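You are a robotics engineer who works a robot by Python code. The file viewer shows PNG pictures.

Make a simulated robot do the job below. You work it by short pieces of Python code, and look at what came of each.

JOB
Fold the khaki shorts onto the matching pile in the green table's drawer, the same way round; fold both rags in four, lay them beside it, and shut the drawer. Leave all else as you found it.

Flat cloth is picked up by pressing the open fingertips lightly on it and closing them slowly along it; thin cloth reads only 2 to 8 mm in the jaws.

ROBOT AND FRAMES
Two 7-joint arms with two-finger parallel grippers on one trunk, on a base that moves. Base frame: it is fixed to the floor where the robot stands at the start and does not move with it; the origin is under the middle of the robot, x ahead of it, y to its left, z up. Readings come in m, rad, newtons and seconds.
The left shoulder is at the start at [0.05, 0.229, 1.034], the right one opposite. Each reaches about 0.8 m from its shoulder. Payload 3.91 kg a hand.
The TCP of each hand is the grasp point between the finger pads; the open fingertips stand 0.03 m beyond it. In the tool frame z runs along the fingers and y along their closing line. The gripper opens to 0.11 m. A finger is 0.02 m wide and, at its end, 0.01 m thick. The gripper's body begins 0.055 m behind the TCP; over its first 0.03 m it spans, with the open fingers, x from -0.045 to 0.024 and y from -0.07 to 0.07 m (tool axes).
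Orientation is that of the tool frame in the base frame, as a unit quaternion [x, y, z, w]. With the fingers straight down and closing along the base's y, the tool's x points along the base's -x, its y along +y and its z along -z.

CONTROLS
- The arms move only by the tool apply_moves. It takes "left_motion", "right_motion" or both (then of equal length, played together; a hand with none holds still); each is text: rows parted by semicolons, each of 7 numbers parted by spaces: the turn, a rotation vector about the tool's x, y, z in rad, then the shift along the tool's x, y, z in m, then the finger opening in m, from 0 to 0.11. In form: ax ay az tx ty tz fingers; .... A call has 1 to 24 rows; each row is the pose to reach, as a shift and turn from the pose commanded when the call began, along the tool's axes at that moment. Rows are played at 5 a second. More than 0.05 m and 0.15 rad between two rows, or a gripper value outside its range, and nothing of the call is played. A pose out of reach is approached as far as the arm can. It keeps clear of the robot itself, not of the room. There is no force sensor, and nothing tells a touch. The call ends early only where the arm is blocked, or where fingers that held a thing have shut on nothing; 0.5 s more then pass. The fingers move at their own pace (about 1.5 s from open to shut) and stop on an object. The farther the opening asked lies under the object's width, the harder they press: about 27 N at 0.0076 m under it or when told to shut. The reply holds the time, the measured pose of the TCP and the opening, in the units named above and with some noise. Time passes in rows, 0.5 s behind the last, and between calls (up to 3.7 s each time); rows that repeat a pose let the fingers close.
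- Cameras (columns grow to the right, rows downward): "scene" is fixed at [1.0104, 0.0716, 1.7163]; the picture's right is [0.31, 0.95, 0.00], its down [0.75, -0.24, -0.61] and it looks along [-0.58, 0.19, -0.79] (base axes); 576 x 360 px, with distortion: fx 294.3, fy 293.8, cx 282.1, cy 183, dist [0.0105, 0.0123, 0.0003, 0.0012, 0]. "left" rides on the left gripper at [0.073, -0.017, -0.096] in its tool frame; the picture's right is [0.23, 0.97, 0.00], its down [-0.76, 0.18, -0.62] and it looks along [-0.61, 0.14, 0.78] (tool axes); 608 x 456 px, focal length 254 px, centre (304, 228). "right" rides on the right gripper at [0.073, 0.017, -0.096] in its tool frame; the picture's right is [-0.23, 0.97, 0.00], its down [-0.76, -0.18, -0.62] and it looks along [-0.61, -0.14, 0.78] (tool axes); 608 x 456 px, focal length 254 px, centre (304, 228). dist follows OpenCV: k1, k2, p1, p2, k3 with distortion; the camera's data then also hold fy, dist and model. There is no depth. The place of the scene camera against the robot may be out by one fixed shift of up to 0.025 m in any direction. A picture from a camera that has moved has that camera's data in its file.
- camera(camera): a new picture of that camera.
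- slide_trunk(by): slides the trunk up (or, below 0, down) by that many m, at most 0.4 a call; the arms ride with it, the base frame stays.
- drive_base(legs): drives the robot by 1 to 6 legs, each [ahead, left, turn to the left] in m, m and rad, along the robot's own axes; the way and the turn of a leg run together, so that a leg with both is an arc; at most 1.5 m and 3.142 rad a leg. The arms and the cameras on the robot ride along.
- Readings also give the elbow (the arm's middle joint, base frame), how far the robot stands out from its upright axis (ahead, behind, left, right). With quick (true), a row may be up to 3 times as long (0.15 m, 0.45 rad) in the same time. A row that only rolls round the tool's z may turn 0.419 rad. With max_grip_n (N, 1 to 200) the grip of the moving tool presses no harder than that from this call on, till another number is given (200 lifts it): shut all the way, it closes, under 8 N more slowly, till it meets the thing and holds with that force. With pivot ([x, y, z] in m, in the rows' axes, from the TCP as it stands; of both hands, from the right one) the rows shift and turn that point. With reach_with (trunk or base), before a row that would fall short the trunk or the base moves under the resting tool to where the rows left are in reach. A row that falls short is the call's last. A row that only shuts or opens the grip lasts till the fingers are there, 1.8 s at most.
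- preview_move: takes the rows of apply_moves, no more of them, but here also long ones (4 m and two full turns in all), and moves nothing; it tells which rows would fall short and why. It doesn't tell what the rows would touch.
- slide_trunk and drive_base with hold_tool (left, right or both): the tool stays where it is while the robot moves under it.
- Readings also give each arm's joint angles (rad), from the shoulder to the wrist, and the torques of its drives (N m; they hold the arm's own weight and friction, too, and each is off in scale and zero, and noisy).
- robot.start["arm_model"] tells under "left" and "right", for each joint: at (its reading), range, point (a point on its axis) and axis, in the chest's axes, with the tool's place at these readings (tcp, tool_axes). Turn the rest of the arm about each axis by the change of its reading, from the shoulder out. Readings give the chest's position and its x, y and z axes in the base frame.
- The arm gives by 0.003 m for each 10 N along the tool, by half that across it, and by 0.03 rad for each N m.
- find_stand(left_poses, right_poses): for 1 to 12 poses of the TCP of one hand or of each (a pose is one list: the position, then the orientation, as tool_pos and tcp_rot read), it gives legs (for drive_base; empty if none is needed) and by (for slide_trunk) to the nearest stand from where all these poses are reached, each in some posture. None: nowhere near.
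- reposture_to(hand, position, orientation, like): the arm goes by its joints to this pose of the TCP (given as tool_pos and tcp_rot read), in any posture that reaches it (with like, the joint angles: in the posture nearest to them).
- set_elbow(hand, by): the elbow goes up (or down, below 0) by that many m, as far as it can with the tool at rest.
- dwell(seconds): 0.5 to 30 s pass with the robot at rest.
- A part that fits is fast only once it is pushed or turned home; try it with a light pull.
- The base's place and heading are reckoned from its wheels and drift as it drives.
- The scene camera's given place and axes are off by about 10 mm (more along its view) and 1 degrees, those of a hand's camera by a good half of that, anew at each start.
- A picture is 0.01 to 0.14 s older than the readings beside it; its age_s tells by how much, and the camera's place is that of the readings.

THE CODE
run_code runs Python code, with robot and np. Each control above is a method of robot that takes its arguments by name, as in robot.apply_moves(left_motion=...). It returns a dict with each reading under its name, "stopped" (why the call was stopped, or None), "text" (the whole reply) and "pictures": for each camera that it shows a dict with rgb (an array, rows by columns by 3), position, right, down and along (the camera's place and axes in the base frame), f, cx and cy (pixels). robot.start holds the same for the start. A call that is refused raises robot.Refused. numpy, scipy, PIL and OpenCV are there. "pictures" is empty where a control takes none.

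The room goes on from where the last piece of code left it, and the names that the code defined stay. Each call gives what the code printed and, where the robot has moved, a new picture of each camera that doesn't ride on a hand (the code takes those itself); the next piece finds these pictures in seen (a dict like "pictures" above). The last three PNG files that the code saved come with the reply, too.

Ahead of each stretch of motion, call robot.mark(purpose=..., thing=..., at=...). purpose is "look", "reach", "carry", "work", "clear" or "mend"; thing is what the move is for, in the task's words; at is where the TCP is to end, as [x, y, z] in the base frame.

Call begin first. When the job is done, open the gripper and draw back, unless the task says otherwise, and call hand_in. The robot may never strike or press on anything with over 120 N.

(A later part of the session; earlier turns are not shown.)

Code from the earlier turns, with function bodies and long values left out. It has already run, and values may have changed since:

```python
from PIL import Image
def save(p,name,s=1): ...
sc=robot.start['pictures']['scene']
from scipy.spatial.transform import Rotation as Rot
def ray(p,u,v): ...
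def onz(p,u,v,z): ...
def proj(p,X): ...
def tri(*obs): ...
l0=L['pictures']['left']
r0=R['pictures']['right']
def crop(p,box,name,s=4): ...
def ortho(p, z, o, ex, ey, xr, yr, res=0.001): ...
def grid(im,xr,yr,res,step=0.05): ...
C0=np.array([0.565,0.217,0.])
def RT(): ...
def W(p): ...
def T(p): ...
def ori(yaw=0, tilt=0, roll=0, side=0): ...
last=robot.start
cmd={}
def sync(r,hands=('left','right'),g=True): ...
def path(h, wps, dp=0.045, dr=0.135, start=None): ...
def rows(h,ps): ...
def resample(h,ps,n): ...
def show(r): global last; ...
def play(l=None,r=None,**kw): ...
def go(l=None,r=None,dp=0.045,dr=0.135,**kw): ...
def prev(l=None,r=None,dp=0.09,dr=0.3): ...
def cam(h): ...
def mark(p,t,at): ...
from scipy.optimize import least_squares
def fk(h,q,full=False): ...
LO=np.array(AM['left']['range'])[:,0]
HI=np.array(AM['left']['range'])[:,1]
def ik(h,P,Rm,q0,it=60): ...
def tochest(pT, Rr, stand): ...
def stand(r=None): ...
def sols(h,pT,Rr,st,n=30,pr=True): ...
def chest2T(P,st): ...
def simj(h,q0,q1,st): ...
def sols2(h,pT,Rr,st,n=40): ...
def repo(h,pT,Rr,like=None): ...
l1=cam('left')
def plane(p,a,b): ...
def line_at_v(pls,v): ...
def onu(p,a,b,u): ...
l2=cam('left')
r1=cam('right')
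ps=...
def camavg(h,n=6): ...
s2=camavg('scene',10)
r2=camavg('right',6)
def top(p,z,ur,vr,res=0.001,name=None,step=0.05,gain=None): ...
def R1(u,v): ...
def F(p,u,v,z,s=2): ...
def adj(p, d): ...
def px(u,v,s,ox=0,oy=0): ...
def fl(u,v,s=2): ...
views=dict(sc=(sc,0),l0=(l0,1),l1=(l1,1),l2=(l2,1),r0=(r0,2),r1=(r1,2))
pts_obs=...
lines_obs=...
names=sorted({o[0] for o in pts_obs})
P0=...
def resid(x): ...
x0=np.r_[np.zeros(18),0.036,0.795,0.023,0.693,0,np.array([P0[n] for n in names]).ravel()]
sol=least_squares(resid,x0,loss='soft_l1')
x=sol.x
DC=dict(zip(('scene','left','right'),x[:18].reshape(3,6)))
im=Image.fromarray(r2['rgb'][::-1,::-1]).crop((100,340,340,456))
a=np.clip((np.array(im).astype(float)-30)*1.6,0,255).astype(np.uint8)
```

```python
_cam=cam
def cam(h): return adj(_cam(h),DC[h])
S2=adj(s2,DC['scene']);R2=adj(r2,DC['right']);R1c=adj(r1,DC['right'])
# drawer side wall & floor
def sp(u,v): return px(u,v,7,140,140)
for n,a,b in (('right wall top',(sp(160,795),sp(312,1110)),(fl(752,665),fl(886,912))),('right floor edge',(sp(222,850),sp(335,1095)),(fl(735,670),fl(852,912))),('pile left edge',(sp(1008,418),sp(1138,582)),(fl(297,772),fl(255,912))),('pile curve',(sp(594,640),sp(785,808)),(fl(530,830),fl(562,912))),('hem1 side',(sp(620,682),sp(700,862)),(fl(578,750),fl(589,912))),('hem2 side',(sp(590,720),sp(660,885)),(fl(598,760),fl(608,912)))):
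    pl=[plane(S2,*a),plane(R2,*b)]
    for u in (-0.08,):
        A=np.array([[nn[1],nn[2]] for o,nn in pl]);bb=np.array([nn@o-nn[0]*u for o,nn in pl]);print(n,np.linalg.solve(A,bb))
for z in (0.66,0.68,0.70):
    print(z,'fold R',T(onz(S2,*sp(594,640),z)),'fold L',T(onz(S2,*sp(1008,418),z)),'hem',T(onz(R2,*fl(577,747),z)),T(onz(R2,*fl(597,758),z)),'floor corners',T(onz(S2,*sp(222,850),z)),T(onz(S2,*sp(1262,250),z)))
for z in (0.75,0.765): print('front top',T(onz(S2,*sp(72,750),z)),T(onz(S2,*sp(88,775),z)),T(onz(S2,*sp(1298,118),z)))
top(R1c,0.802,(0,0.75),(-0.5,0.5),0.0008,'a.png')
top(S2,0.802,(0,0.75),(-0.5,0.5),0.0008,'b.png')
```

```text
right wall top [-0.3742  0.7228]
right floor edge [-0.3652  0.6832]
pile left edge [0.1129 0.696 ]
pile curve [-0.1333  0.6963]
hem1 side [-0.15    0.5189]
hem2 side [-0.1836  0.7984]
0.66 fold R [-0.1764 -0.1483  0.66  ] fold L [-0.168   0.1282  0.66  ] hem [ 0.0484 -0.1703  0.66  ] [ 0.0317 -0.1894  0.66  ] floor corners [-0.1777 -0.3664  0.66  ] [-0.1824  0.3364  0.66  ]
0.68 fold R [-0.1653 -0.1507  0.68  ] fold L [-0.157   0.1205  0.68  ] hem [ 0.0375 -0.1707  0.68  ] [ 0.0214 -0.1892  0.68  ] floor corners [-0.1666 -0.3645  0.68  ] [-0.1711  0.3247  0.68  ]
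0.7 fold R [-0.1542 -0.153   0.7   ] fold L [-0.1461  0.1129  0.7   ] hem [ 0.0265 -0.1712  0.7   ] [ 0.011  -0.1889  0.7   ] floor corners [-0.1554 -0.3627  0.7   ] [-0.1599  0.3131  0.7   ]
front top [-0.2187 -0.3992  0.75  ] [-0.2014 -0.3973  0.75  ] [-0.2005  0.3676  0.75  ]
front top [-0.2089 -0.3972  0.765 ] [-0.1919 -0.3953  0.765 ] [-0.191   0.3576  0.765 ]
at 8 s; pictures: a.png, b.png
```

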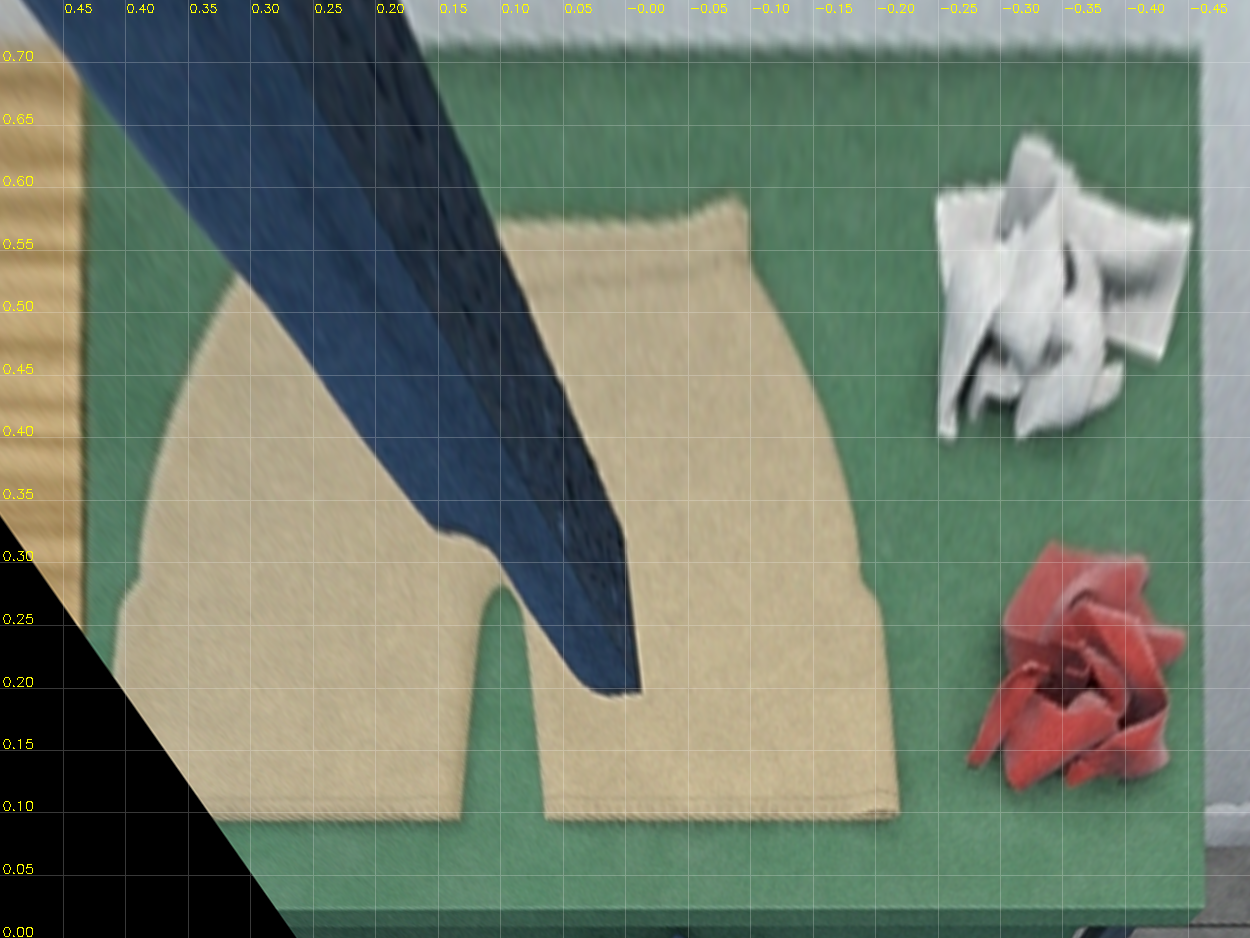

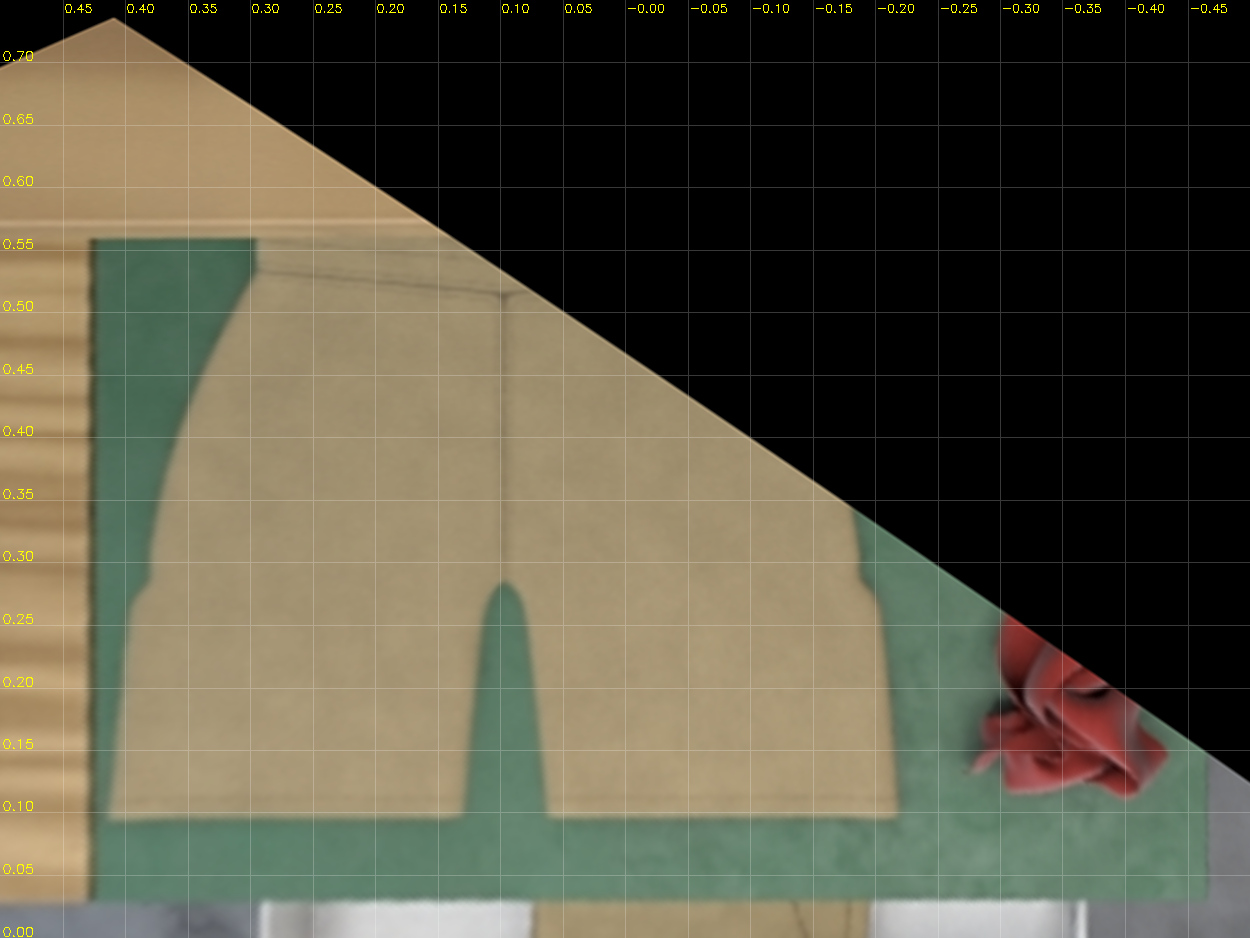

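```python
ZT=0.798
def segd(a,b,c,d):
    s=np.linspace(0,1,8)[:,None];P=a+(b-a)*s;e=d-c;t=np.clip((P-c)@e/max(1e-9,e@e),0,1)[:,None]
    return np.linalg.norm(P-(c+e*t),axis=1).min()
def caps(h,q):
    P,Rm,pts,_=fk(h,q,True)
    return [(pts[1],pts[3],0.06),(pts[3],pts[5],0.05),(pts[5],P-0.07*Rm[:,2],0.045),(P-0.075*Rm[:,2]-0.05*Rm[:,1],P-0.075*Rm[:,2]+0.05*Rm[:,1],0.035),(P-0.1*Rm[:,2]+0.075*Rm[:,0],P-0.13*Rm[:,2],0.025),(P-0.05*Rm[:,2],P+0.02*Rm[:,2],0.02)]
TORSO=(np.array([0,0,-0.3]),np.array([0,0,0.25]),0.15)
def clear(ql,qr):
    A=caps('left',ql);B=caps('right',qr)
    d=min(segd(a[0],a[1],b[0],b[1])-a[2]-b[2] for a in A for b in B)
    t=min(segd(a[0],a[1],TORSO[0],TORSO[1])-a[2]-TORSO[2] for a in A[1:]+B[1:])
    return d,t
QL=np.array([1.0,0.9,-1.4,1.6,1.2,-1.2,0.7]);QR=np.array([1.3,0.7,-1.5,1.6,-1.9,1.3,-2.2])
def evalst(st,poses,ql=QL,qr=QR,pr=False):
    worst=9
    for (pl,Rl),(pr_,Rr) in poses:
        ql,el=ik('left',*tochest(pl,Rl,st),ql,40);qr,er=ik('right',*tochest(pr_,Rr,st),qr,40)
        d,t=clear(ql,qr);m=min(np.minimum(ql-LO,HI-ql).min(),np.minimum(qr-LO,HI-qr).min())
        if pr: print(np.round(ql,2),np.round(qr,2),'err %.3f %.3f arm %.3f torso %.3f'%(el,er,d,t))
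        worst=min(worst,d,t,m*0.2,0.2-20*max(el,er))
    return worst
out=[]
for hd in (-15,-30,-45):
  for v in (0.3,0.38,0.46,0.54):
    for zc in (1.05,1.15):
      for tl in (30,45):
        for tr in (0,):
          st=(-0.22,v,hd,zc)
          w=evalst(st,[(((0.53,0.27,0.825),ori(-15,tl)),((0.14,0.38,0.828),ori(0,tr)))])
          out.append((round(w,3),st,tl,tr))
out.sort(reverse=True)
for o in out[:10]: print(o)
o=out[0];evalst(o[1],[(((0.53,0.27,0.825),ori(-15,o[2])),((0.14,0.38,0.828),ori(0,o[3])))],pr=True)
```

```text
(np.float64(0.068), (-0.22, 0.46, -30, 1.05), 45, 0)
(np.float64(0.047), (-0.22, 0.54, -45, 1.05), 45, 0)
(np.float64(0.047), (-0.22, 0.54, -45, 1.05), 30, 0)
(np.float64(0.045), (-0.22, 0.54, -45, 1.15), 45, 0)
(np.float64(0.043), (-0.22, 0.46, -30, 1.15), 45, 0)
(np.float64(0.025), (-0.22, 0.38, -15, 1.05), 45, 0)
(np.float64(0.024), (-0.22, 0.3, -15, 1.05), 45, 0)
(np.float64(0.021), (-0.22, 0.46, -30, 1.05), 30, 0)
(np.float64(0.021), (-0.22, 0.38, -30, 1.15), 45, 0)
(np.float64(0.021), (-0.22, 0.38, -30, 1.15), 30, 0)
[ 1.32  0.31 -1.35  0.83  0.67 -0.99  0.97] [ 1.4  -0.06 -1.51  1.59 -1.74  1.64 -2.02] err 0.000 0.000 arm 0.071 torso 0.121
at 8 s; pictures: none, as the robot has not moved
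```

```python
def rel(pT,Rr,st_from,st_to):
    # pose that has, at st_to, the same place against the robot as (pT,Rr) has at st_from
    P,Rm=tochest(pT,Rr,st_from);Rs=RT()*Rot.from_euler('z',st_to[2],degrees=True)
    return chest2T(P,st_to),Rs*Rot.from_matrix(Rm)
ST1=(-0.22,0.46,-30,1.034)
pl,Rl=rel((0.43,0.30,0.94),ori(-15,35),ST1,stand());pr_,Rr_=rel((0.13,0.37,0.92),ori(0,0),ST1,stand())
print(pl,pr_)
Rm=ori(-20,55,-35)
LW=[((0.021,-0.008,0.697),None,None),((-0.06,0.04,0.71),None,0.05),((-0.09,0.06,0.86),Rm,0.05),(pl,Rl,0.045)]
_=prev(l=LW)
_=prev(r=[(pr_,Rr_,0.045)])
evalst(ST1,[(((0.43,0.30,0.94),ori(-15,35)),((0.13,0.37,0.92),ori(0,0))),(((0.53,0.27,0.828),ori(-15,40)),((0.13,0.38,0.828),ori(0,0)))],pr=True)
```

```text
[ 0.0665 -0.0582  0.9403] [-0.2415 -0.059   0.9203]
left hand would fall short: row 9, 10, 11, 12, 13 (row 9: joint 3, 5 at its end (1 is at the shoulder); short by 0.021 m and 0.14 rad; another posture of the arm reaches the last pose; with reach_with the robot looks for a place from which the rows are in reach)
every row is in reach
[ 1.51  0.51 -1.27  1.38  0.93 -1.53  1.05] [ 1.6  -0.04 -1.36  1.63 -1.53  1.78 -1.99] err 0.000 0.000 arm 0.080 torso 0.114
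[ 1.38  0.27 -1.33  0.75  0.8  -1.06  0.86] [ 1.45 -0.05 -1.51  1.64 -1.68  1.64 -1.98] err 0.000 0.000 arm 0.066 torso 0.111
at 8 s; pictures: scene
```

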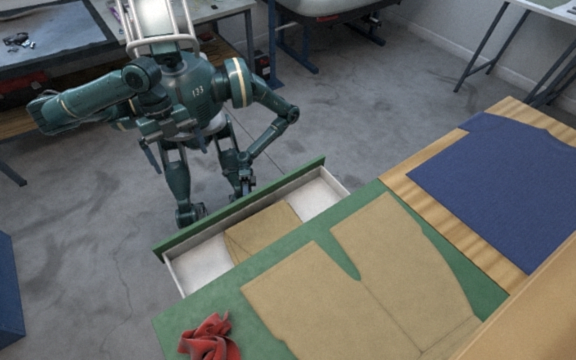

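```python
mark('work','drawer',(0.02,-0.008,0.698))
r=go(l=[((-0.23,-0.008,0.697),None,None,1),((-0.01,-0.008,0.698),None,None),((0.020,-0.008,0.698),None,None,2)],dp=0.035)
mark('clear','drawer handle',(-0.08,0.05,0.72))
r=go(l=[(None,None,0.05,1),((-0.03,0.02,0.705),None,0.05),((-0.09,0.05,0.73),None,0.05)],r=[((-0.24,-0.16,1.0),None,0.07)])
ql,e=ik('left',*tochest(pl,Rl,stand()),[1.51,0.51,-1.27,1.38,0.93,-1.53,1.05])
simj('left',last['left_joint angles'],ql,stand())
```

```text
t 10.8 stopped None base [0.0023, -0.005, -0.002] chest z 1.034
 left T[ 0.0146 -0.0087  0.6952] err [-0.0054 -0.0007 -0.0028] rot err 0.022 g 0.0126 q [ 0.33  0.65 -0.78  1.52  2.09  0.33  0.26] elb [-0.35  0.3   0.8 ]
 right T[-0.1592 -0.201   1.1599] err [ 0.0008 -0.001  -0.0001] rot err 0.004 g 0.1099 q [ 2.16  0.26 -1.4   1.32 -1.34  1.77 -2.29] elb [-0.4  -0.41  1.21]
t 13.0 stopped None base [0.0022, -0.005, -0.002] chest z 1.034
 left T[-0.0894  0.0502  0.7289] err [ 0.0006  0.0002 -0.0011] rot err 0.005 g 0.0496 q [ 0.03  0.96 -0.74  1.99  2.13  0.56  0.26] elb [-0.4   0.39  0.85]
 right T[-0.2396 -0.1607  1.0007] err [ 0.0004 -0.0007  0.0007] rot err 0.003 g 0.0703 q [ 1.99  0.38 -1.5   1.98 -1.46  1.54 -1.8 ] elb [-0.39 -0.45  1.16]
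0.00 tcp [-0.0887  0.0437  0.7286] tip [-0.0629  0.0289  0.7244] elbow [-0.3989  0.3834  0.8462]
0.12 tcp [-0.0774 -0.0197  0.7566] tip [-0.0562 -0.0408  0.7544] elbow [-0.3674  0.3618  0.8388]
0.25 tcp [-0.0742 -0.073   0.7761] tip [-0.0586 -0.0984  0.7733] elbow [-0.3333  0.3385  0.8396]
0.38 tcp [-0.0709 -0.112   0.7866] tip [-0.0606 -0.1395  0.7806] elbow [-0.2984  0.3142  0.8493]
0.50 tcp [-0.0599 -0.1342  0.7925] tip [-0.0529 -0.1611  0.781 ] elbow [-0.2648  0.2897  0.8681]
0.62 tcp [-0.0367 -0.1385  0.8018] tip [-0.0303 -0.1619  0.7841] elbow [-0.2345  0.2654  0.8959]
0.75 tcp [-0.0023 -0.1253  0.8245] tip [ 0.0063 -0.1429  0.8018] elbow [-0.2096  0.2422  0.9319]
0.88 tcp [ 0.0361 -0.0972  0.8694] tip [ 0.049  -0.1069  0.8441] elbow [-0.1917  0.2206  0.9748]
1.00 tcp [ 0.0665 -0.0582  0.9403] tip [ 0.0837 -0.0587  0.9157] elbow [-0.1824  0.201   1.0229]
at 13 s; pictures: scene
```

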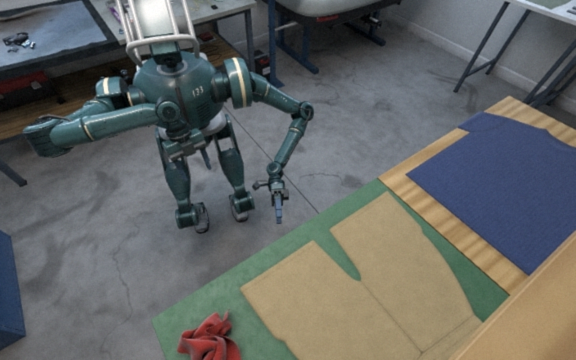

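```python
pl,Rl=rel((0.36,0.42,0.98),ori(-15,30),ST1,stand());print(pl)
ql,e=ik('left',*tochest(pl,Rl,stand()),[1.51,0.7,-1.4,1.6,1.2,-1.4,1.05]);print(ql,e)
simj('left',last['left_joint angles'],ql,stand())
q0=np.array(last['left_joint angles'])
print([np.round(clear(q0*(1-s)+ql*s,last['right_joint angles']),2) for s in np.linspace(0,1,7)])
```

```text
[-0.0291  0.0424  0.98  ]
[ 1.6815  0.9039 -1.3524  1.8624  1.233  -1.6508  1.1607] 2.6174877747923983e-06
0.00 tcp [-0.0887  0.0437  0.7286] tip [-0.0629  0.0289  0.7244] elbow [-0.3989  0.3834  0.8462]
0.12 tcp [-0.0861 -0.0224  0.7768] tip [-0.0659 -0.0445  0.7749] elbow [-0.3634  0.3706  0.8515]
0.25 tcp [-0.0967 -0.0704  0.8128] tip [-0.0833 -0.0971  0.8104] elbow [-0.3292  0.3583  0.8644]
0.38 tcp [-0.1087 -0.0977  0.8346] tip [-0.1015 -0.1261  0.8286] elbow [-0.2978  0.3468  0.8845]
0.50 tcp [-0.1119 -0.1038  0.8468] tip [-0.1085 -0.1311  0.8348] elbow [-0.2707  0.3367  0.9113]
0.62 tcp [-0.1011 -0.0899  0.8583] tip [-0.0981 -0.1133  0.8398] elbow [-0.249   0.3282  0.9437]
0.75 tcp [-0.0776 -0.0585  0.8798] tip [-0.0719 -0.0757  0.856 ] elbow [-0.2338  0.3217  0.9804]
0.88 tcp [-0.0496 -0.0129  0.9195] tip [-0.0392 -0.0223  0.893 ] elbow [-0.2259  0.3175  1.0201]
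1.00 tcp [-0.0291  0.0424  0.98  ] tip [-0.0141  0.0419  0.954 ] elbow [-0.2258  0.3156  1.0611]
[array([0.26, 0.11]), array([0.19, 0.11]), array([0.14, 0.11]), array([0.11, 0.11]), array([0.1 , 0.11]), array([0.13, 0.11]), array([0.14, 0.11])]
at 13 s; pictures: none, as the robot has not moved
```

```python
def leg(st0,st1):
    a=np.radians(st0[2]);d=np.array([st1[0]-st0[0],st1[1]-st0[1]]);d=np.array([[np.cos(a),np.sin(a)],[-np.sin(a),np.cos(a)]])@d
    t=np.radians(st1[2]-st0[2])
    if abs(t)>1e-4:
        V=np.array([[np.sin(t),-(1-np.cos(t))],[1-np.cos(t),np.sin(t)]])/t;d=np.linalg.solve(V,d)
    return [float(d[0]),float(d[1]),float(t)]
def drive(*sts,**kw):
    s=[stand()]+list(sts);r=robot.drive_base(legs=[leg(a,b) for a,b in zip(s[:-1],s[1:])],**kw)
    ex=[x for x in r['text'].split('\n') if x.split(':')[0] not in r]
    if ex: print(ex)
    sync(r);show(r);print('stand',np.round(stand(),3));return r
mark('reach','khaki shorts',(0.36,0.42,0.98))
r=repo('left',pl,Rl,ql)
r=drive(ST1)
l3=cam('left');r3=cam('right')
def sv(p,name,s=2): Image.fromarray(p['rgb'][::-1,::-1]).resize((int(608*s),int(456*s)),Image.LANCZOS).save(name)
sv(l3,'l.png');sv(r3,'r.png')
```

```text
t 17.0 stopped None base [0.0022, -0.005, -0.002] chest z 1.034
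 left T[-0.0287  0.0426  0.9793] err [ 0.0004  0.0002 -0.0007] rot err 0.005 g 0.0496 q [ 1.64  0.88 -1.3   1.85  1.21 -1.67  1.16] elb [-0.22  0.32  1.05]
 right T[-0.2396 -0.1607  1.0007] err [ 0.0004 -0.0007  0.0007] rot err 0.003 g 0.0703 q [ 1.99  0.38 -1.5   1.98 -1.46  1.53 -1.8 ] elb [-0.39 -0.45  1.16]
t 26.9 stopped stopped in leg 1: the robot was blocked (the scanner: something stands in the base's way); the commanded pose is now the measured one base [0.2015, 0.5682, -0.221] chest z 1.034
 left T[0.3316 0.4049 0.9796] err [0. 0. 0.] rot err 0.000 g 0.0496 q [ 1.64  0.88 -1.3   1.85  1.21 -1.67  1.16] elb [0.2  0.71 1.05]
 right T[0.0822 0.253  1.0008] err [0. 0. 0.] rot err 0.000 g 0.0703 q [ 1.99  0.37 -1.5   1.98 -1.46  1.53 -1.8 ] elb [-0.13  0.    1.16]
stand [ -0.248   0.44  -29.262   1.034]
at 27 s; pictures: scene, l.png, r.png
```

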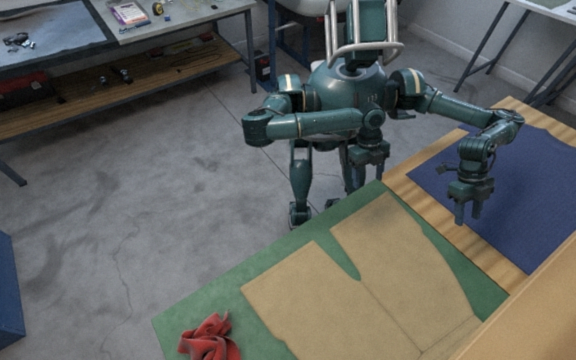

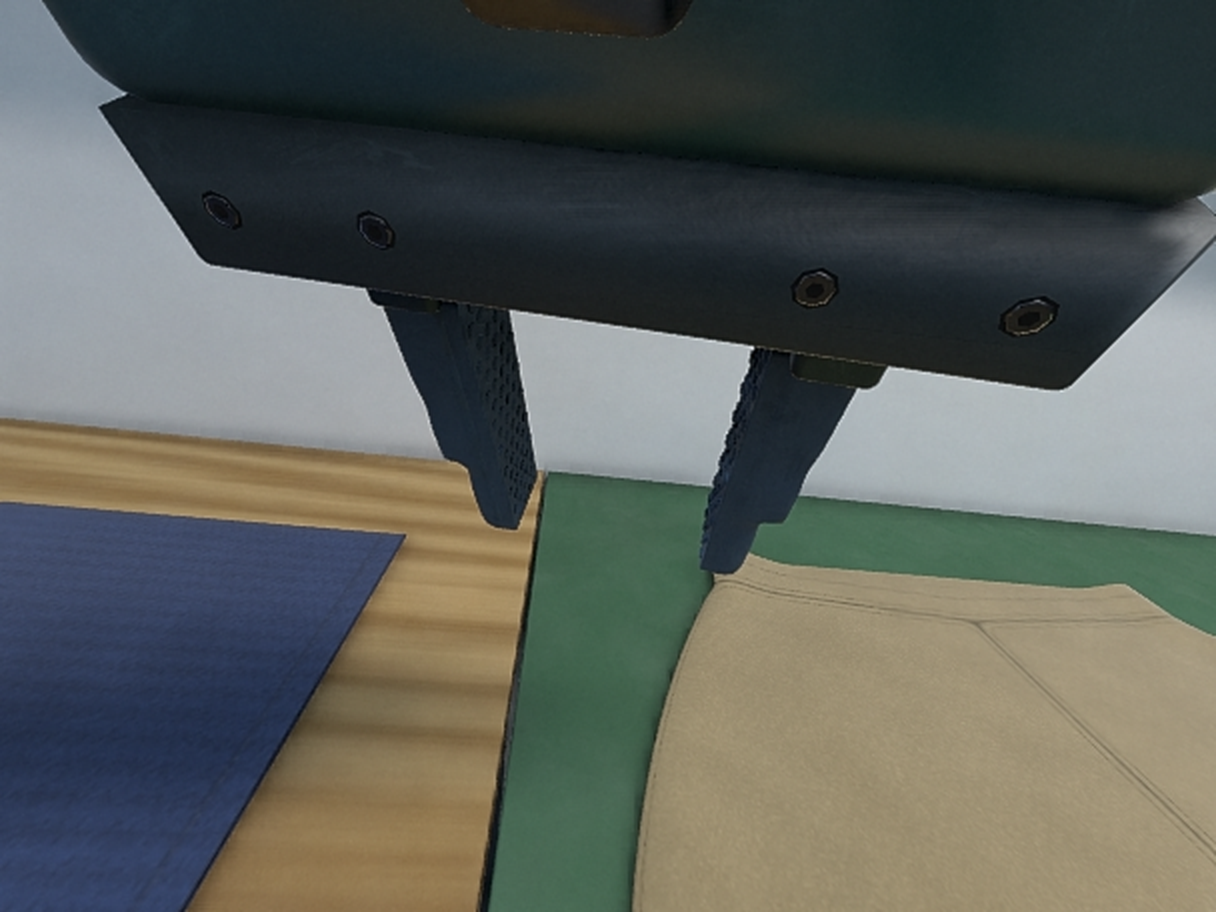

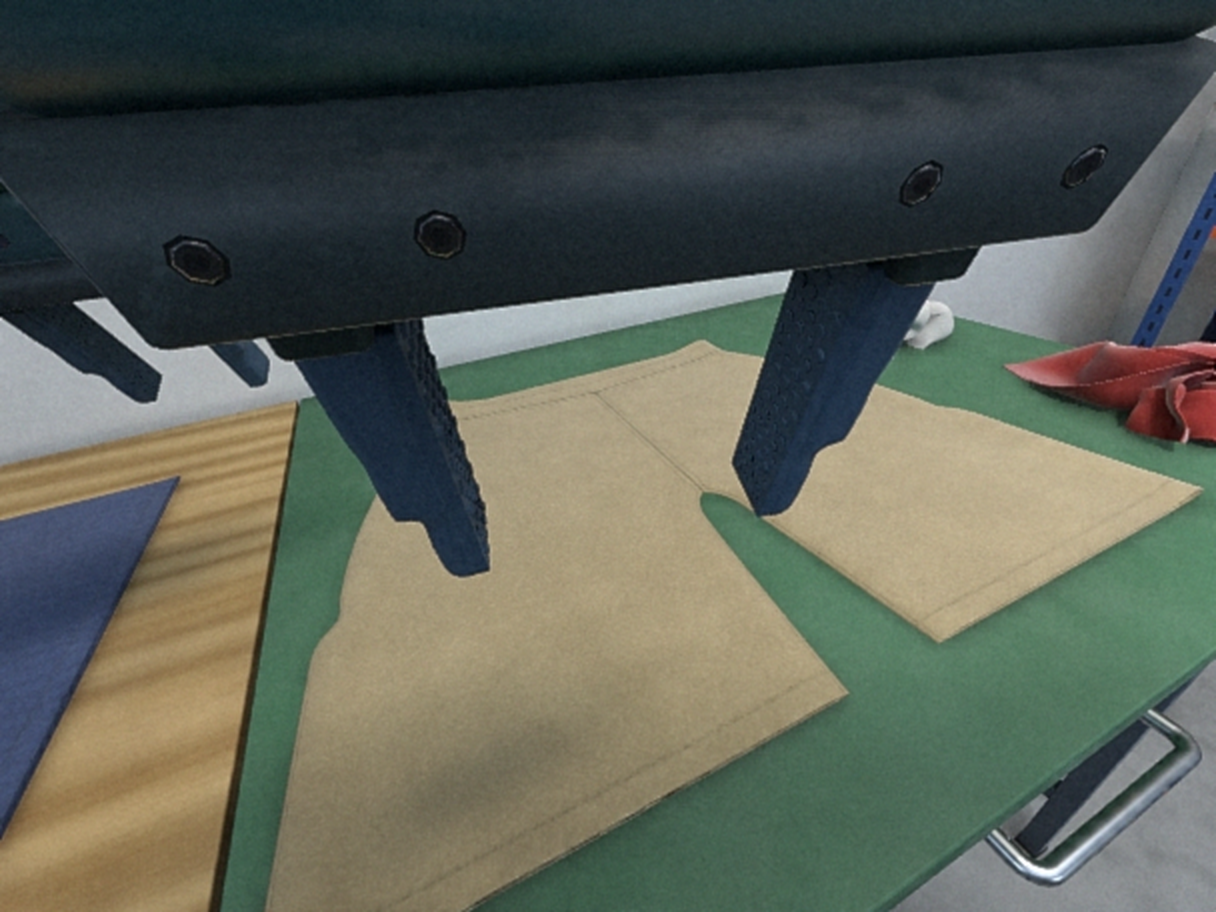

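```python
SCT=dict(position=T(S2['position']),**{k:RT().inv().apply(S2[k]) for k in ('right','down','along')})
def cam(h):
    p=_cam(h)
    if h!='scene': return adj(p,DC[h])
    p=dict(p);p['position']=W(SCT['position'])
    for k in ('right','down','along'): p[k]=RT().apply(SCT[k])
    return p
obs=[(r3,(849,693),(0.0972,0.1314),0.802),(r3,(941,642),(0.0968,0.0642),0.802),(r3,(703,493),(0.2834,0.0967),0.802),(r3,(1203,489),(0.0985,-0.2178),0.803),(r3,(597,392),(0.516,0.097),0.803),(l3,(977,623),(0.516,0.097),0.803),(l3,(716,586),(0.533,0.294),0.804),(l3,(547,472),(0.718,0.4305),0.798)]
for p,uv,X,z in obs: print(X,F(p,*uv,z))
print('waistC',T(tri((r3,*fl(597,392)),(l3,*fl(977,623)))[0]),'shirt corner',T(tri((r3,*fl(181,477)),(l3,*fl(406,535)))[0]),'table far',T(tri((r3,*fl(300,402)),(l3,*fl(547,472)))[0]))
top(r3,0.802,(0,0.75),(-0.5,0.5),0.0008,'a.png')
top(l3,0.802,(0.3,0.75),(-0.2,0.5),0.0006,'b.png')
```

```text
(0.0972, 0.1314) [0.0899 0.1259 0.802 ]
(0.0968, 0.0642) [0.0897 0.0564 0.802 ]
(0.2834, 0.0967) [0.2771 0.0941 0.802 ]
(0.0985, -0.2178) [ 0.0931 -0.2291  0.803 ]
(0.516, 0.097) [0.5087 0.0916 0.803 ]
(0.516, 0.097) [0.5018 0.0931 0.803 ]
(0.533, 0.294) [0.5245 0.2881 0.804 ]
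(0.718, 0.4305) [0.7121 0.4229 0.798 ]
waistC [0.4999 0.0953 0.806 ] shirt corner [0.5505 0.5231 0.8098] table far [0.6756 0.4234 0.8128]
at 27 s; pictures: a.png, b.png
```

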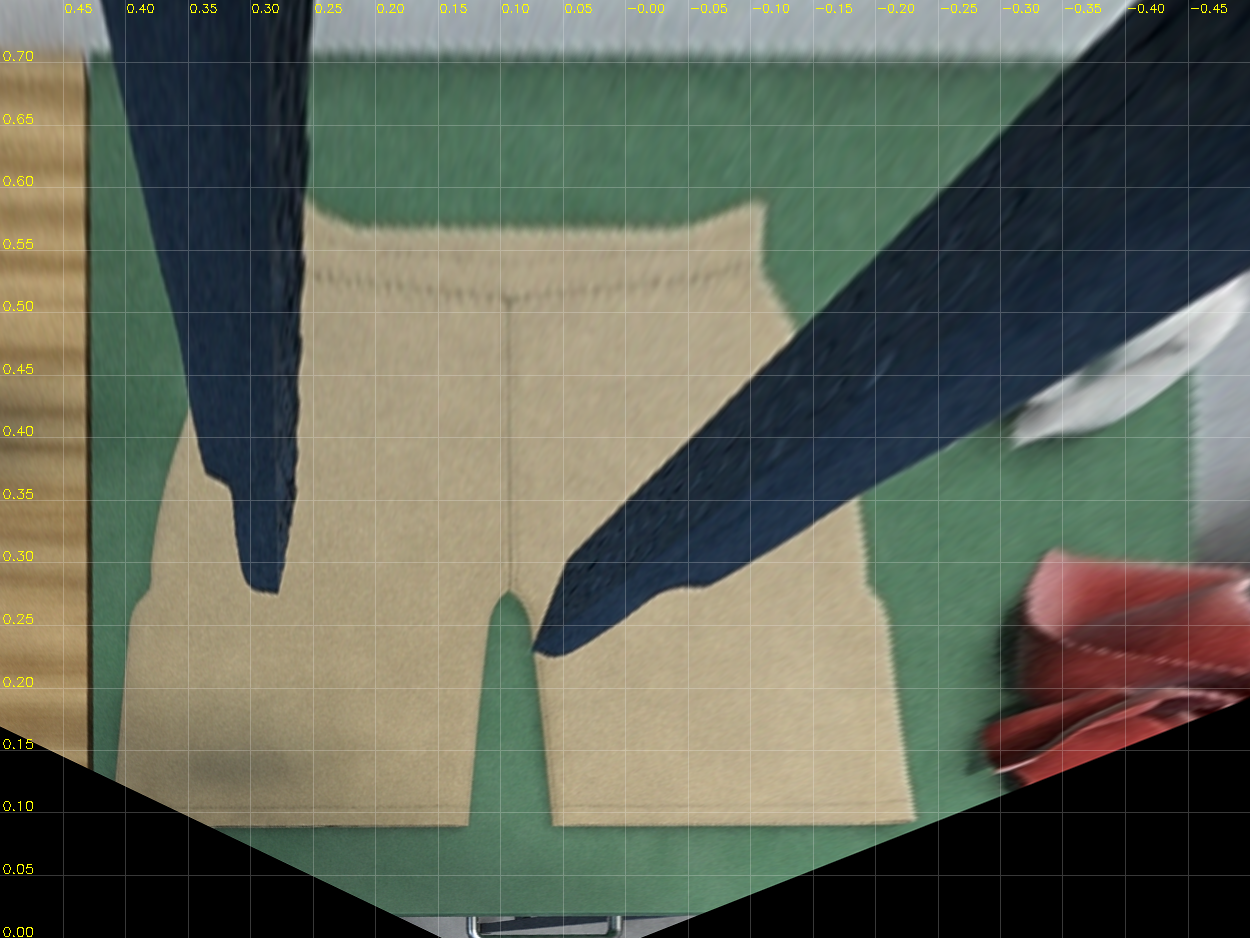

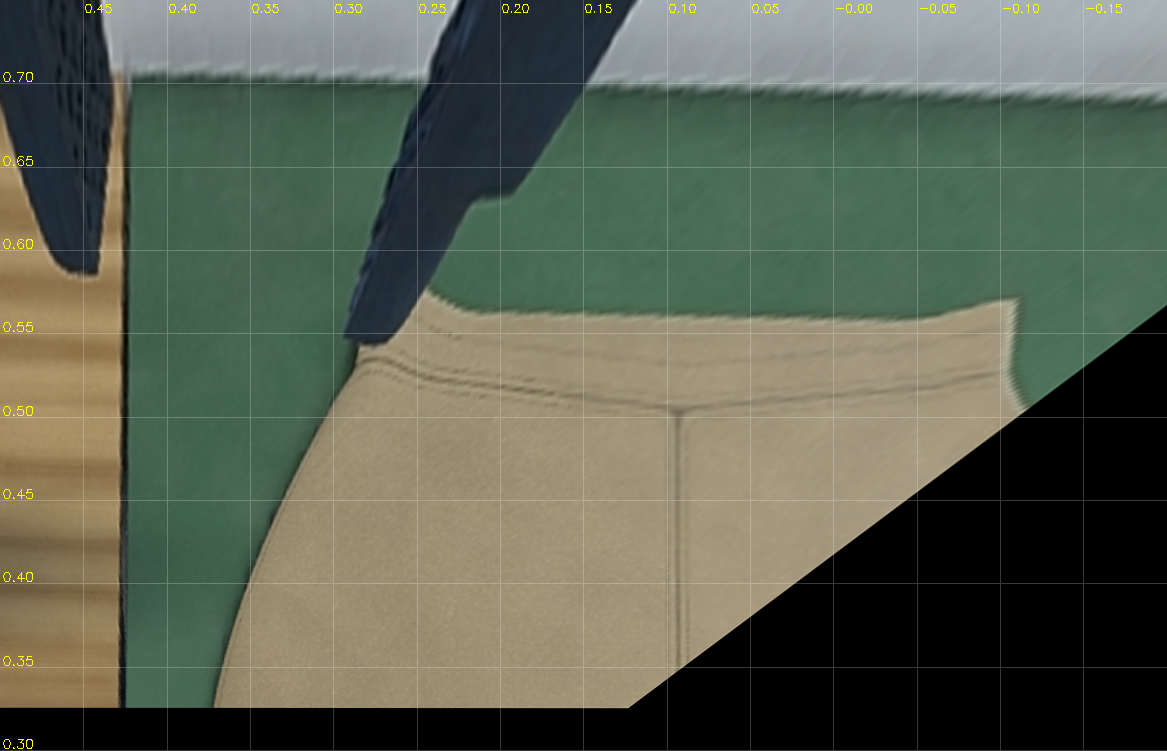

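```python
C0=C0+RT().apply([-0.007,-0.005,0])
def tip(p,Rr,g=0.0):
    # TCP (table frame) that puts the lowest fingertip edge at p
    M=(RT().inv()*Rr).as_matrix();sx=-np.sign(M[2,0])*min(1,abs(M[2,0])/0.15)
    off=0.03*M[:,2]+0.01*sx*M[:,0]
    return np.array(p,float)-off+np.array([0,0,abs(M[2,1])*(g/2+0.008)])
Rl=ori(-12,40);Rr_=ori(0,0)
gl=np.array([0.527,0.268,0]);gr=np.array([0.125,0.380,0])
Z=lambda z:np.array([0,0,z])
LW=[(tip(gl+Z(0.87)+[-0.03,0.02,0],Rl),Rl,0.046),(tip(gl+Z(0.818),Rl),Rl,0.046,2)]
RW=[(tip(gr+Z(0.87),Rr_),Rr_,0.046),(tip(gr+Z(0.818),Rr_),Rr_,0.046,2)]
print(stand());res=prev(l=LW,r=RW)
if 'every row' in res['text']:
    mark('reach','khaki shorts',tip(gl+Z(0.80),Rl))
    r=go(l=LW,r=RW)
    l4=cam('left');r4=cam('right');sv(l4,'l.png');sv(r4,'r.png')
    print(r['left_joint torques'],r['right_joint torques'])
```

```text
(np.float64(-0.2410165011854492), np.float64(0.4454106097038627), np.float64(-29.262367272391195), 1.0345)
every row is in reach
t 28.8 stopped None base [0.2015, 0.5682, -0.221] chest z 1.035
 left T[0.5154 0.271  0.8467] err [-0.0002  0.0006 -0.0007] rot err 0.005 g 0.0466 q [ 1.44  0.26 -1.41  0.72  0.87 -1.07  0.88] elb [0.21 0.53 1.  ]
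 right T[0.1245 0.3801 0.8477] err [-0.0005  0.0001 -0.0003] rot err 0.005 g 0.0462 q [ 1.69 -0.1  -1.68  1.56 -1.44  1.46 -2.01] elb [-0.02  0.12  1.07]
[17.4, -0.44, 4.28, 1.66, -0.56, 0.49, -0.07] [8.26, 1.0, 8.11, -0.26, -0.14, -0.02, 0.04]
at 29 s; pictures: scene, l.png, r.png
```

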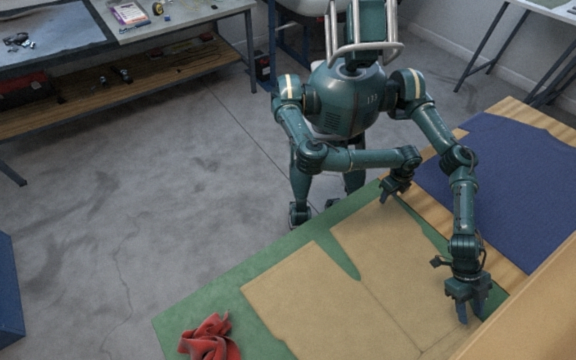

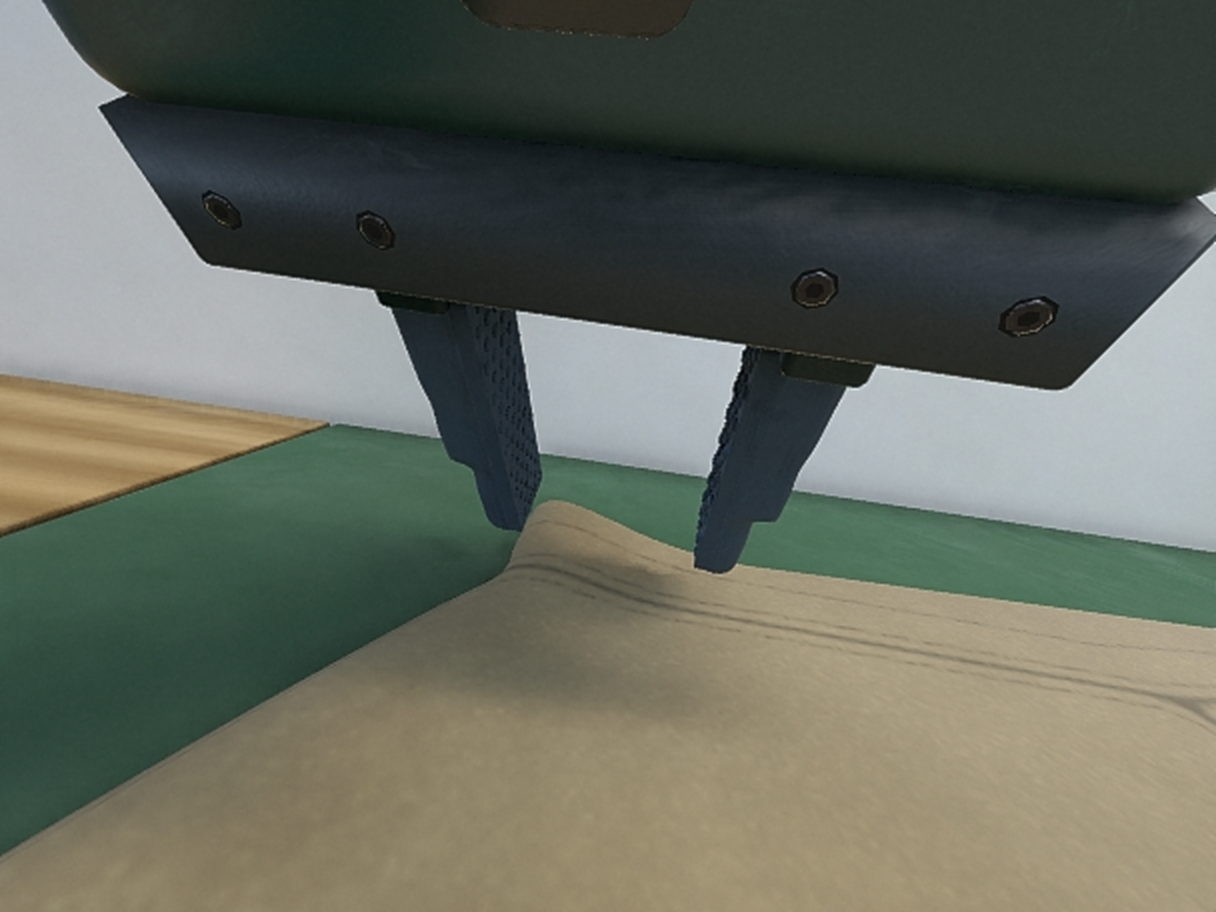

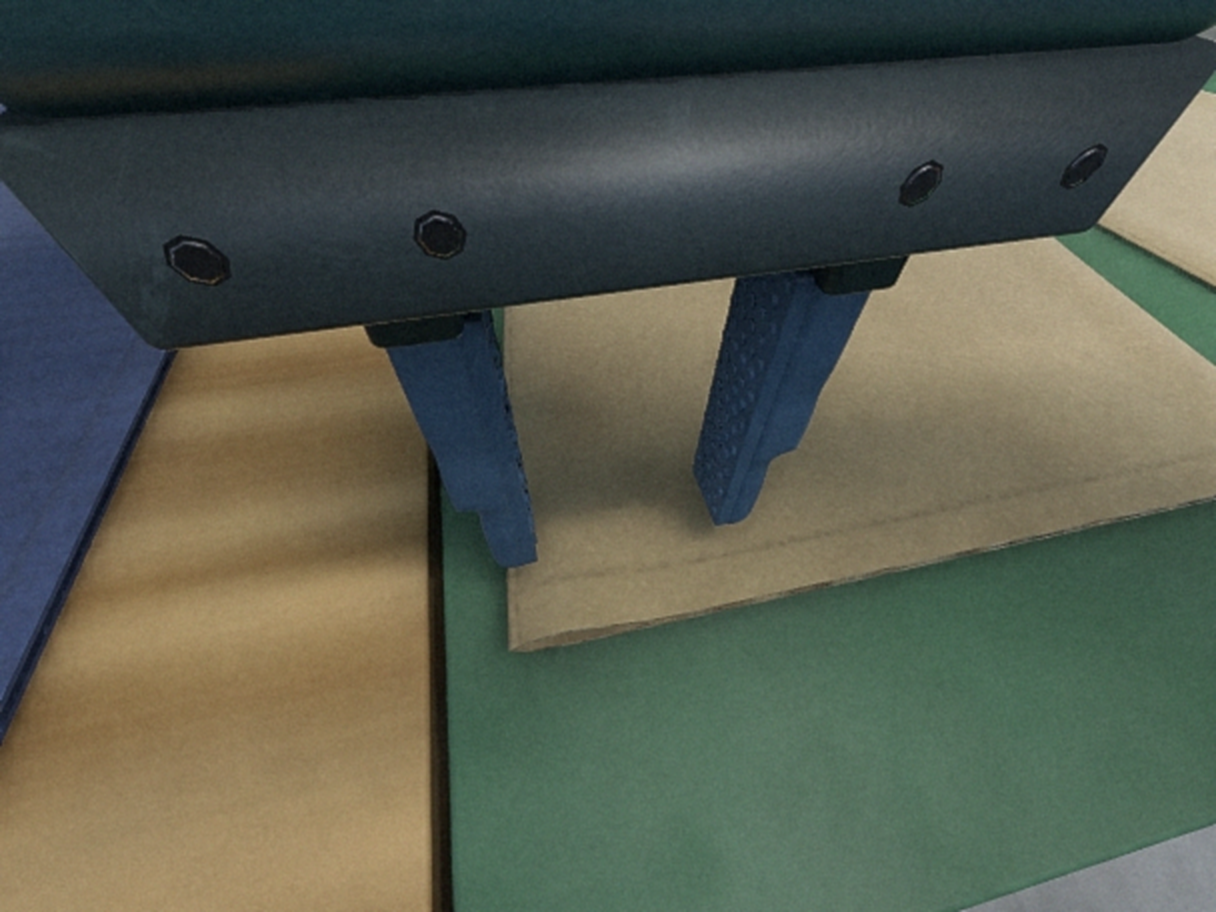

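```python
print(F(r4,511,651,0.801),F(r4,506,320,0.803),F(r4,1210,497,0.801),F(r4,453,900,0.798),F(r4,1000,897,0.798))
print(F(l4,505,568,0.805),F(l4,250,712,0.803),F(l4,1170,695,0.803),F(l4,335,424,0.798))
print('waistC',T(tri((l4,*fl(1170,695)),(adj(l3,np.zeros(6)),*fl(977,623)))[0]))
gl=np.array([0.524,0.277,0]);gr=np.array([0.122,0.391,0])
r=go(l=[(tip(gl+Z(0.812),Rl),Rl,0.052,1),(tip(gl+Z(0.799),Rl),Rl,0.052,2)],r=[(tip(gr+Z(0.812),Rr_),Rr_,0.052,1),(tip(gr+Z(0.799),Rr_),Rr_,0.052,2)])
print(r['left_joint torques'],r['right_joint torques'])
l4=cam('left');r4=cam('right');sv(l4,'l.png',1.5);sv(r4,'r.png',1.5)
```

```text
[0.0987 0.4136 0.801 ] [0.239  0.4012 0.803 ] [0.0987 0.1844 0.801 ] [0.0511 0.4311 0.798 ] [0.0265 0.3181 0.798 ]
[0.5378 0.2931 0.805 ] [0.4756 0.3284 0.803 ] [0.5117 0.1036 0.803 ] [0.7235 0.4284 0.798 ]
waistC [0.5226 0.0844 0.7942]
t 30.1 stopped None base [0.2015, 0.5682, -0.221] chest z 1.035
 left T[0.5122 0.2794 0.8281] err [-0.0004 -0.     -0.0003] rot err 0.004 g 0.0514 q [ 1.41  0.3  -1.42  0.78  0.85 -1.06  0.92] elb [0.21 0.54 0.99]
 right T[0.1222 0.391  0.8305] err [ 0.0002 -0.      0.0015] rot err 0.006 g 0.0525 q [ 1.66 -0.13 -1.7   1.55 -1.47  1.44 -1.98] elb [-0.01  0.13  1.06]
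[17.88, -0.17, 4.33, 0.75, -0.35, 0.43, -0.12] [7.5, -0.34, 6.41, -0.61, -0.04, -0.1, -0.04]
at 30 s; pictures: scene, l.png, r.png
```

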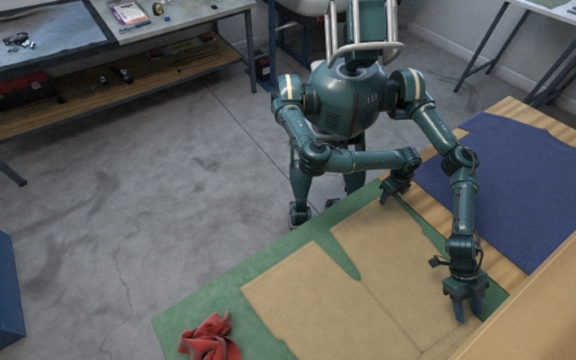

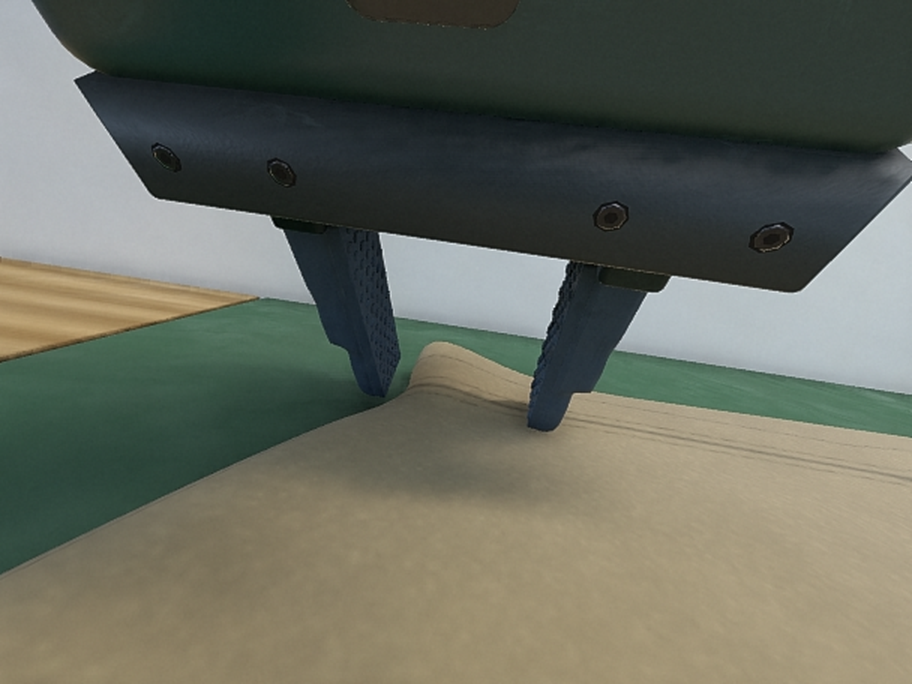

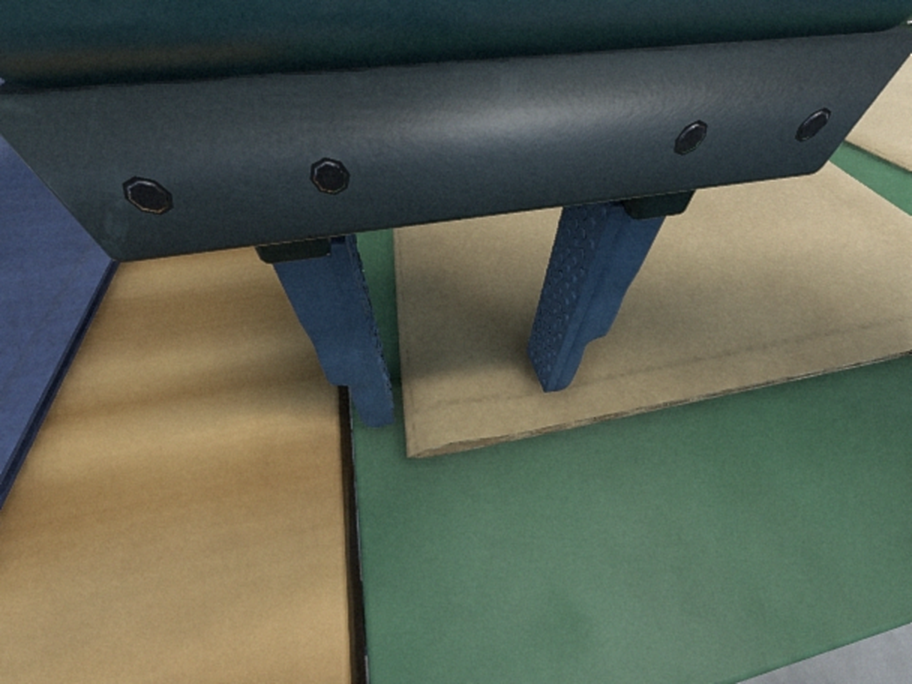

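```python
gl=np.array([0.530,0.276,0])
r=go(l=[(tip(gl+Z(0.794),Rl),Rl,0.052,1)],r=[(tip(gr+Z(0.7985),Rr_),Rr_,0.052,1)])
print(r['left_joint torques'],r['right_joint torques'])
l4=cam('left');sv(l4,'l.png',1.5)
```

```text
t 30.5 stopped None base [0.2015, 0.5682, -0.221] chest z 1.035
 left T[0.5167 0.2782 0.8263] err [-0.0019 -0.0002  0.0029] rot err 0.007 g 0.0514 q [ 1.4   0.28 -1.41  0.73  0.86 -1.04  0.89] elb [0.21 0.54 0.99]
 right T[0.122  0.3908 0.8305] err [ 0.     -0.0002  0.002 ] rot err 0.006 g 0.0522 q [ 1.66 -0.13 -1.7   1.55 -1.47  1.43 -1.99] elb [-0.01  0.13  1.06]
[15.11, 0.93, 2.84, 0.71, -0.44, 0.4, -0.11] [6.47, -0.17, 5.65, -0.31, -0.05, -0.1, 0.0]
at 31 s; pictures: scene, l.png
```

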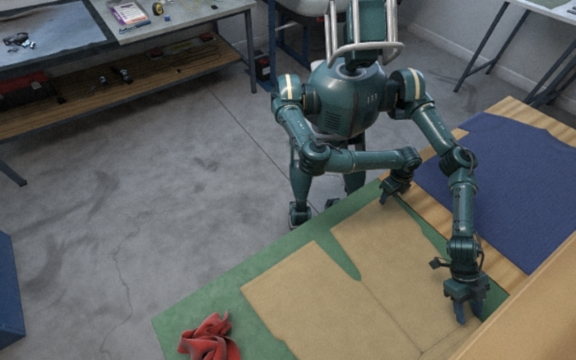

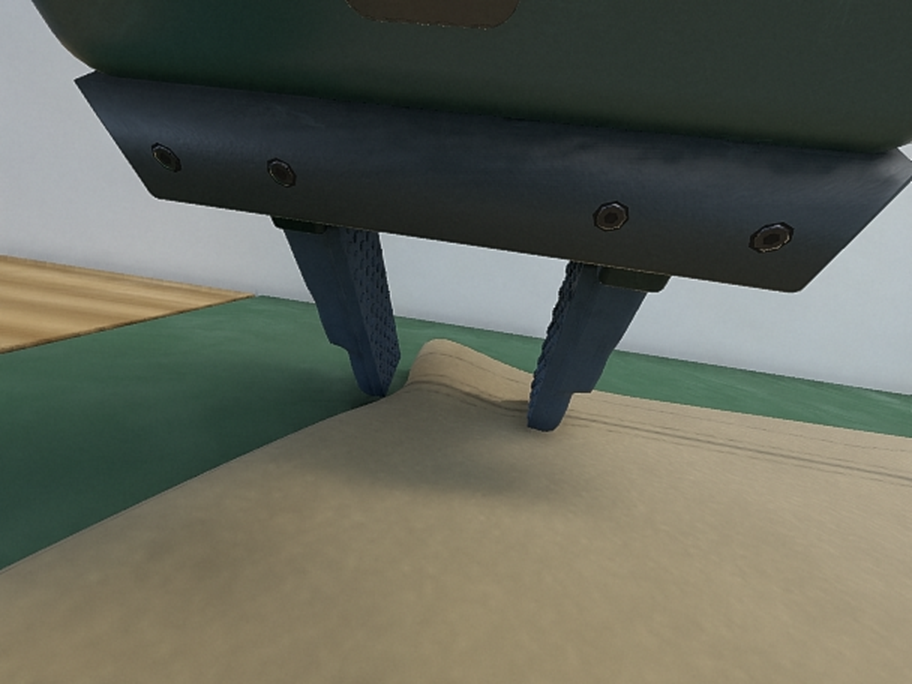

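```python
def pinch(h,shift=0.0,step=0.007,start=None):
    # close slowly; shift=-1: the -y finger stays, +1: the +y finger stays
    p0,R0,g0=start or cmd[h];n=int(np.ceil((g0-0.006)/step));out=[]
    for i in range(1,n+1):
        g=g0+(0.006-g0)*i/n;out.append((p0+R0.apply([0,shift*(g0-g)/2,0]),R0,g))
    out.append((out[-1][0],R0,0.0));return out
def chain(h,ps,wps,**k): return ps+path(h,wps,start=ps[-1],**k)
mark('work','khaki shorts',(0.515,0.25,0.87))
a=pinch('left',-1);b=pinch('right',-1)
a=chain('left',a,[(T(a[-1][0])+[0,-0.003,0.03],None,0.0,2)]);b=chain('right',b,[(T(b[-1][0])+[0,-0.003,0.035],None,0.0,2)])
r=play(a,b)
l4=cam('left');r4=cam('right');sv(l4,'l.png',1.5);sv(r4,'r.png',1.5)
```

```text
t 38.8 stopped None base [0.2015, 0.5682, -0.221] chest z 1.034
 left T[0.5134 0.2529 0.8536] err [-0.0004  0.      0.0002] rot err 0.005 g 0.0041 q [ 1.48  0.19 -1.44  0.62  0.92 -1.06  0.87] elb [0.2  0.51 1.01]
 right T[0.122  0.3648 0.8635] err [-0.     -0.0002  0.    ] rot err 0.004 g 0.0037 q [ 1.72 -0.04 -1.65  1.6  -1.42  1.48 -2.02] elb [-0.03  0.1   1.08]
at 39 s; pictures: scene, l.png, r.png
```

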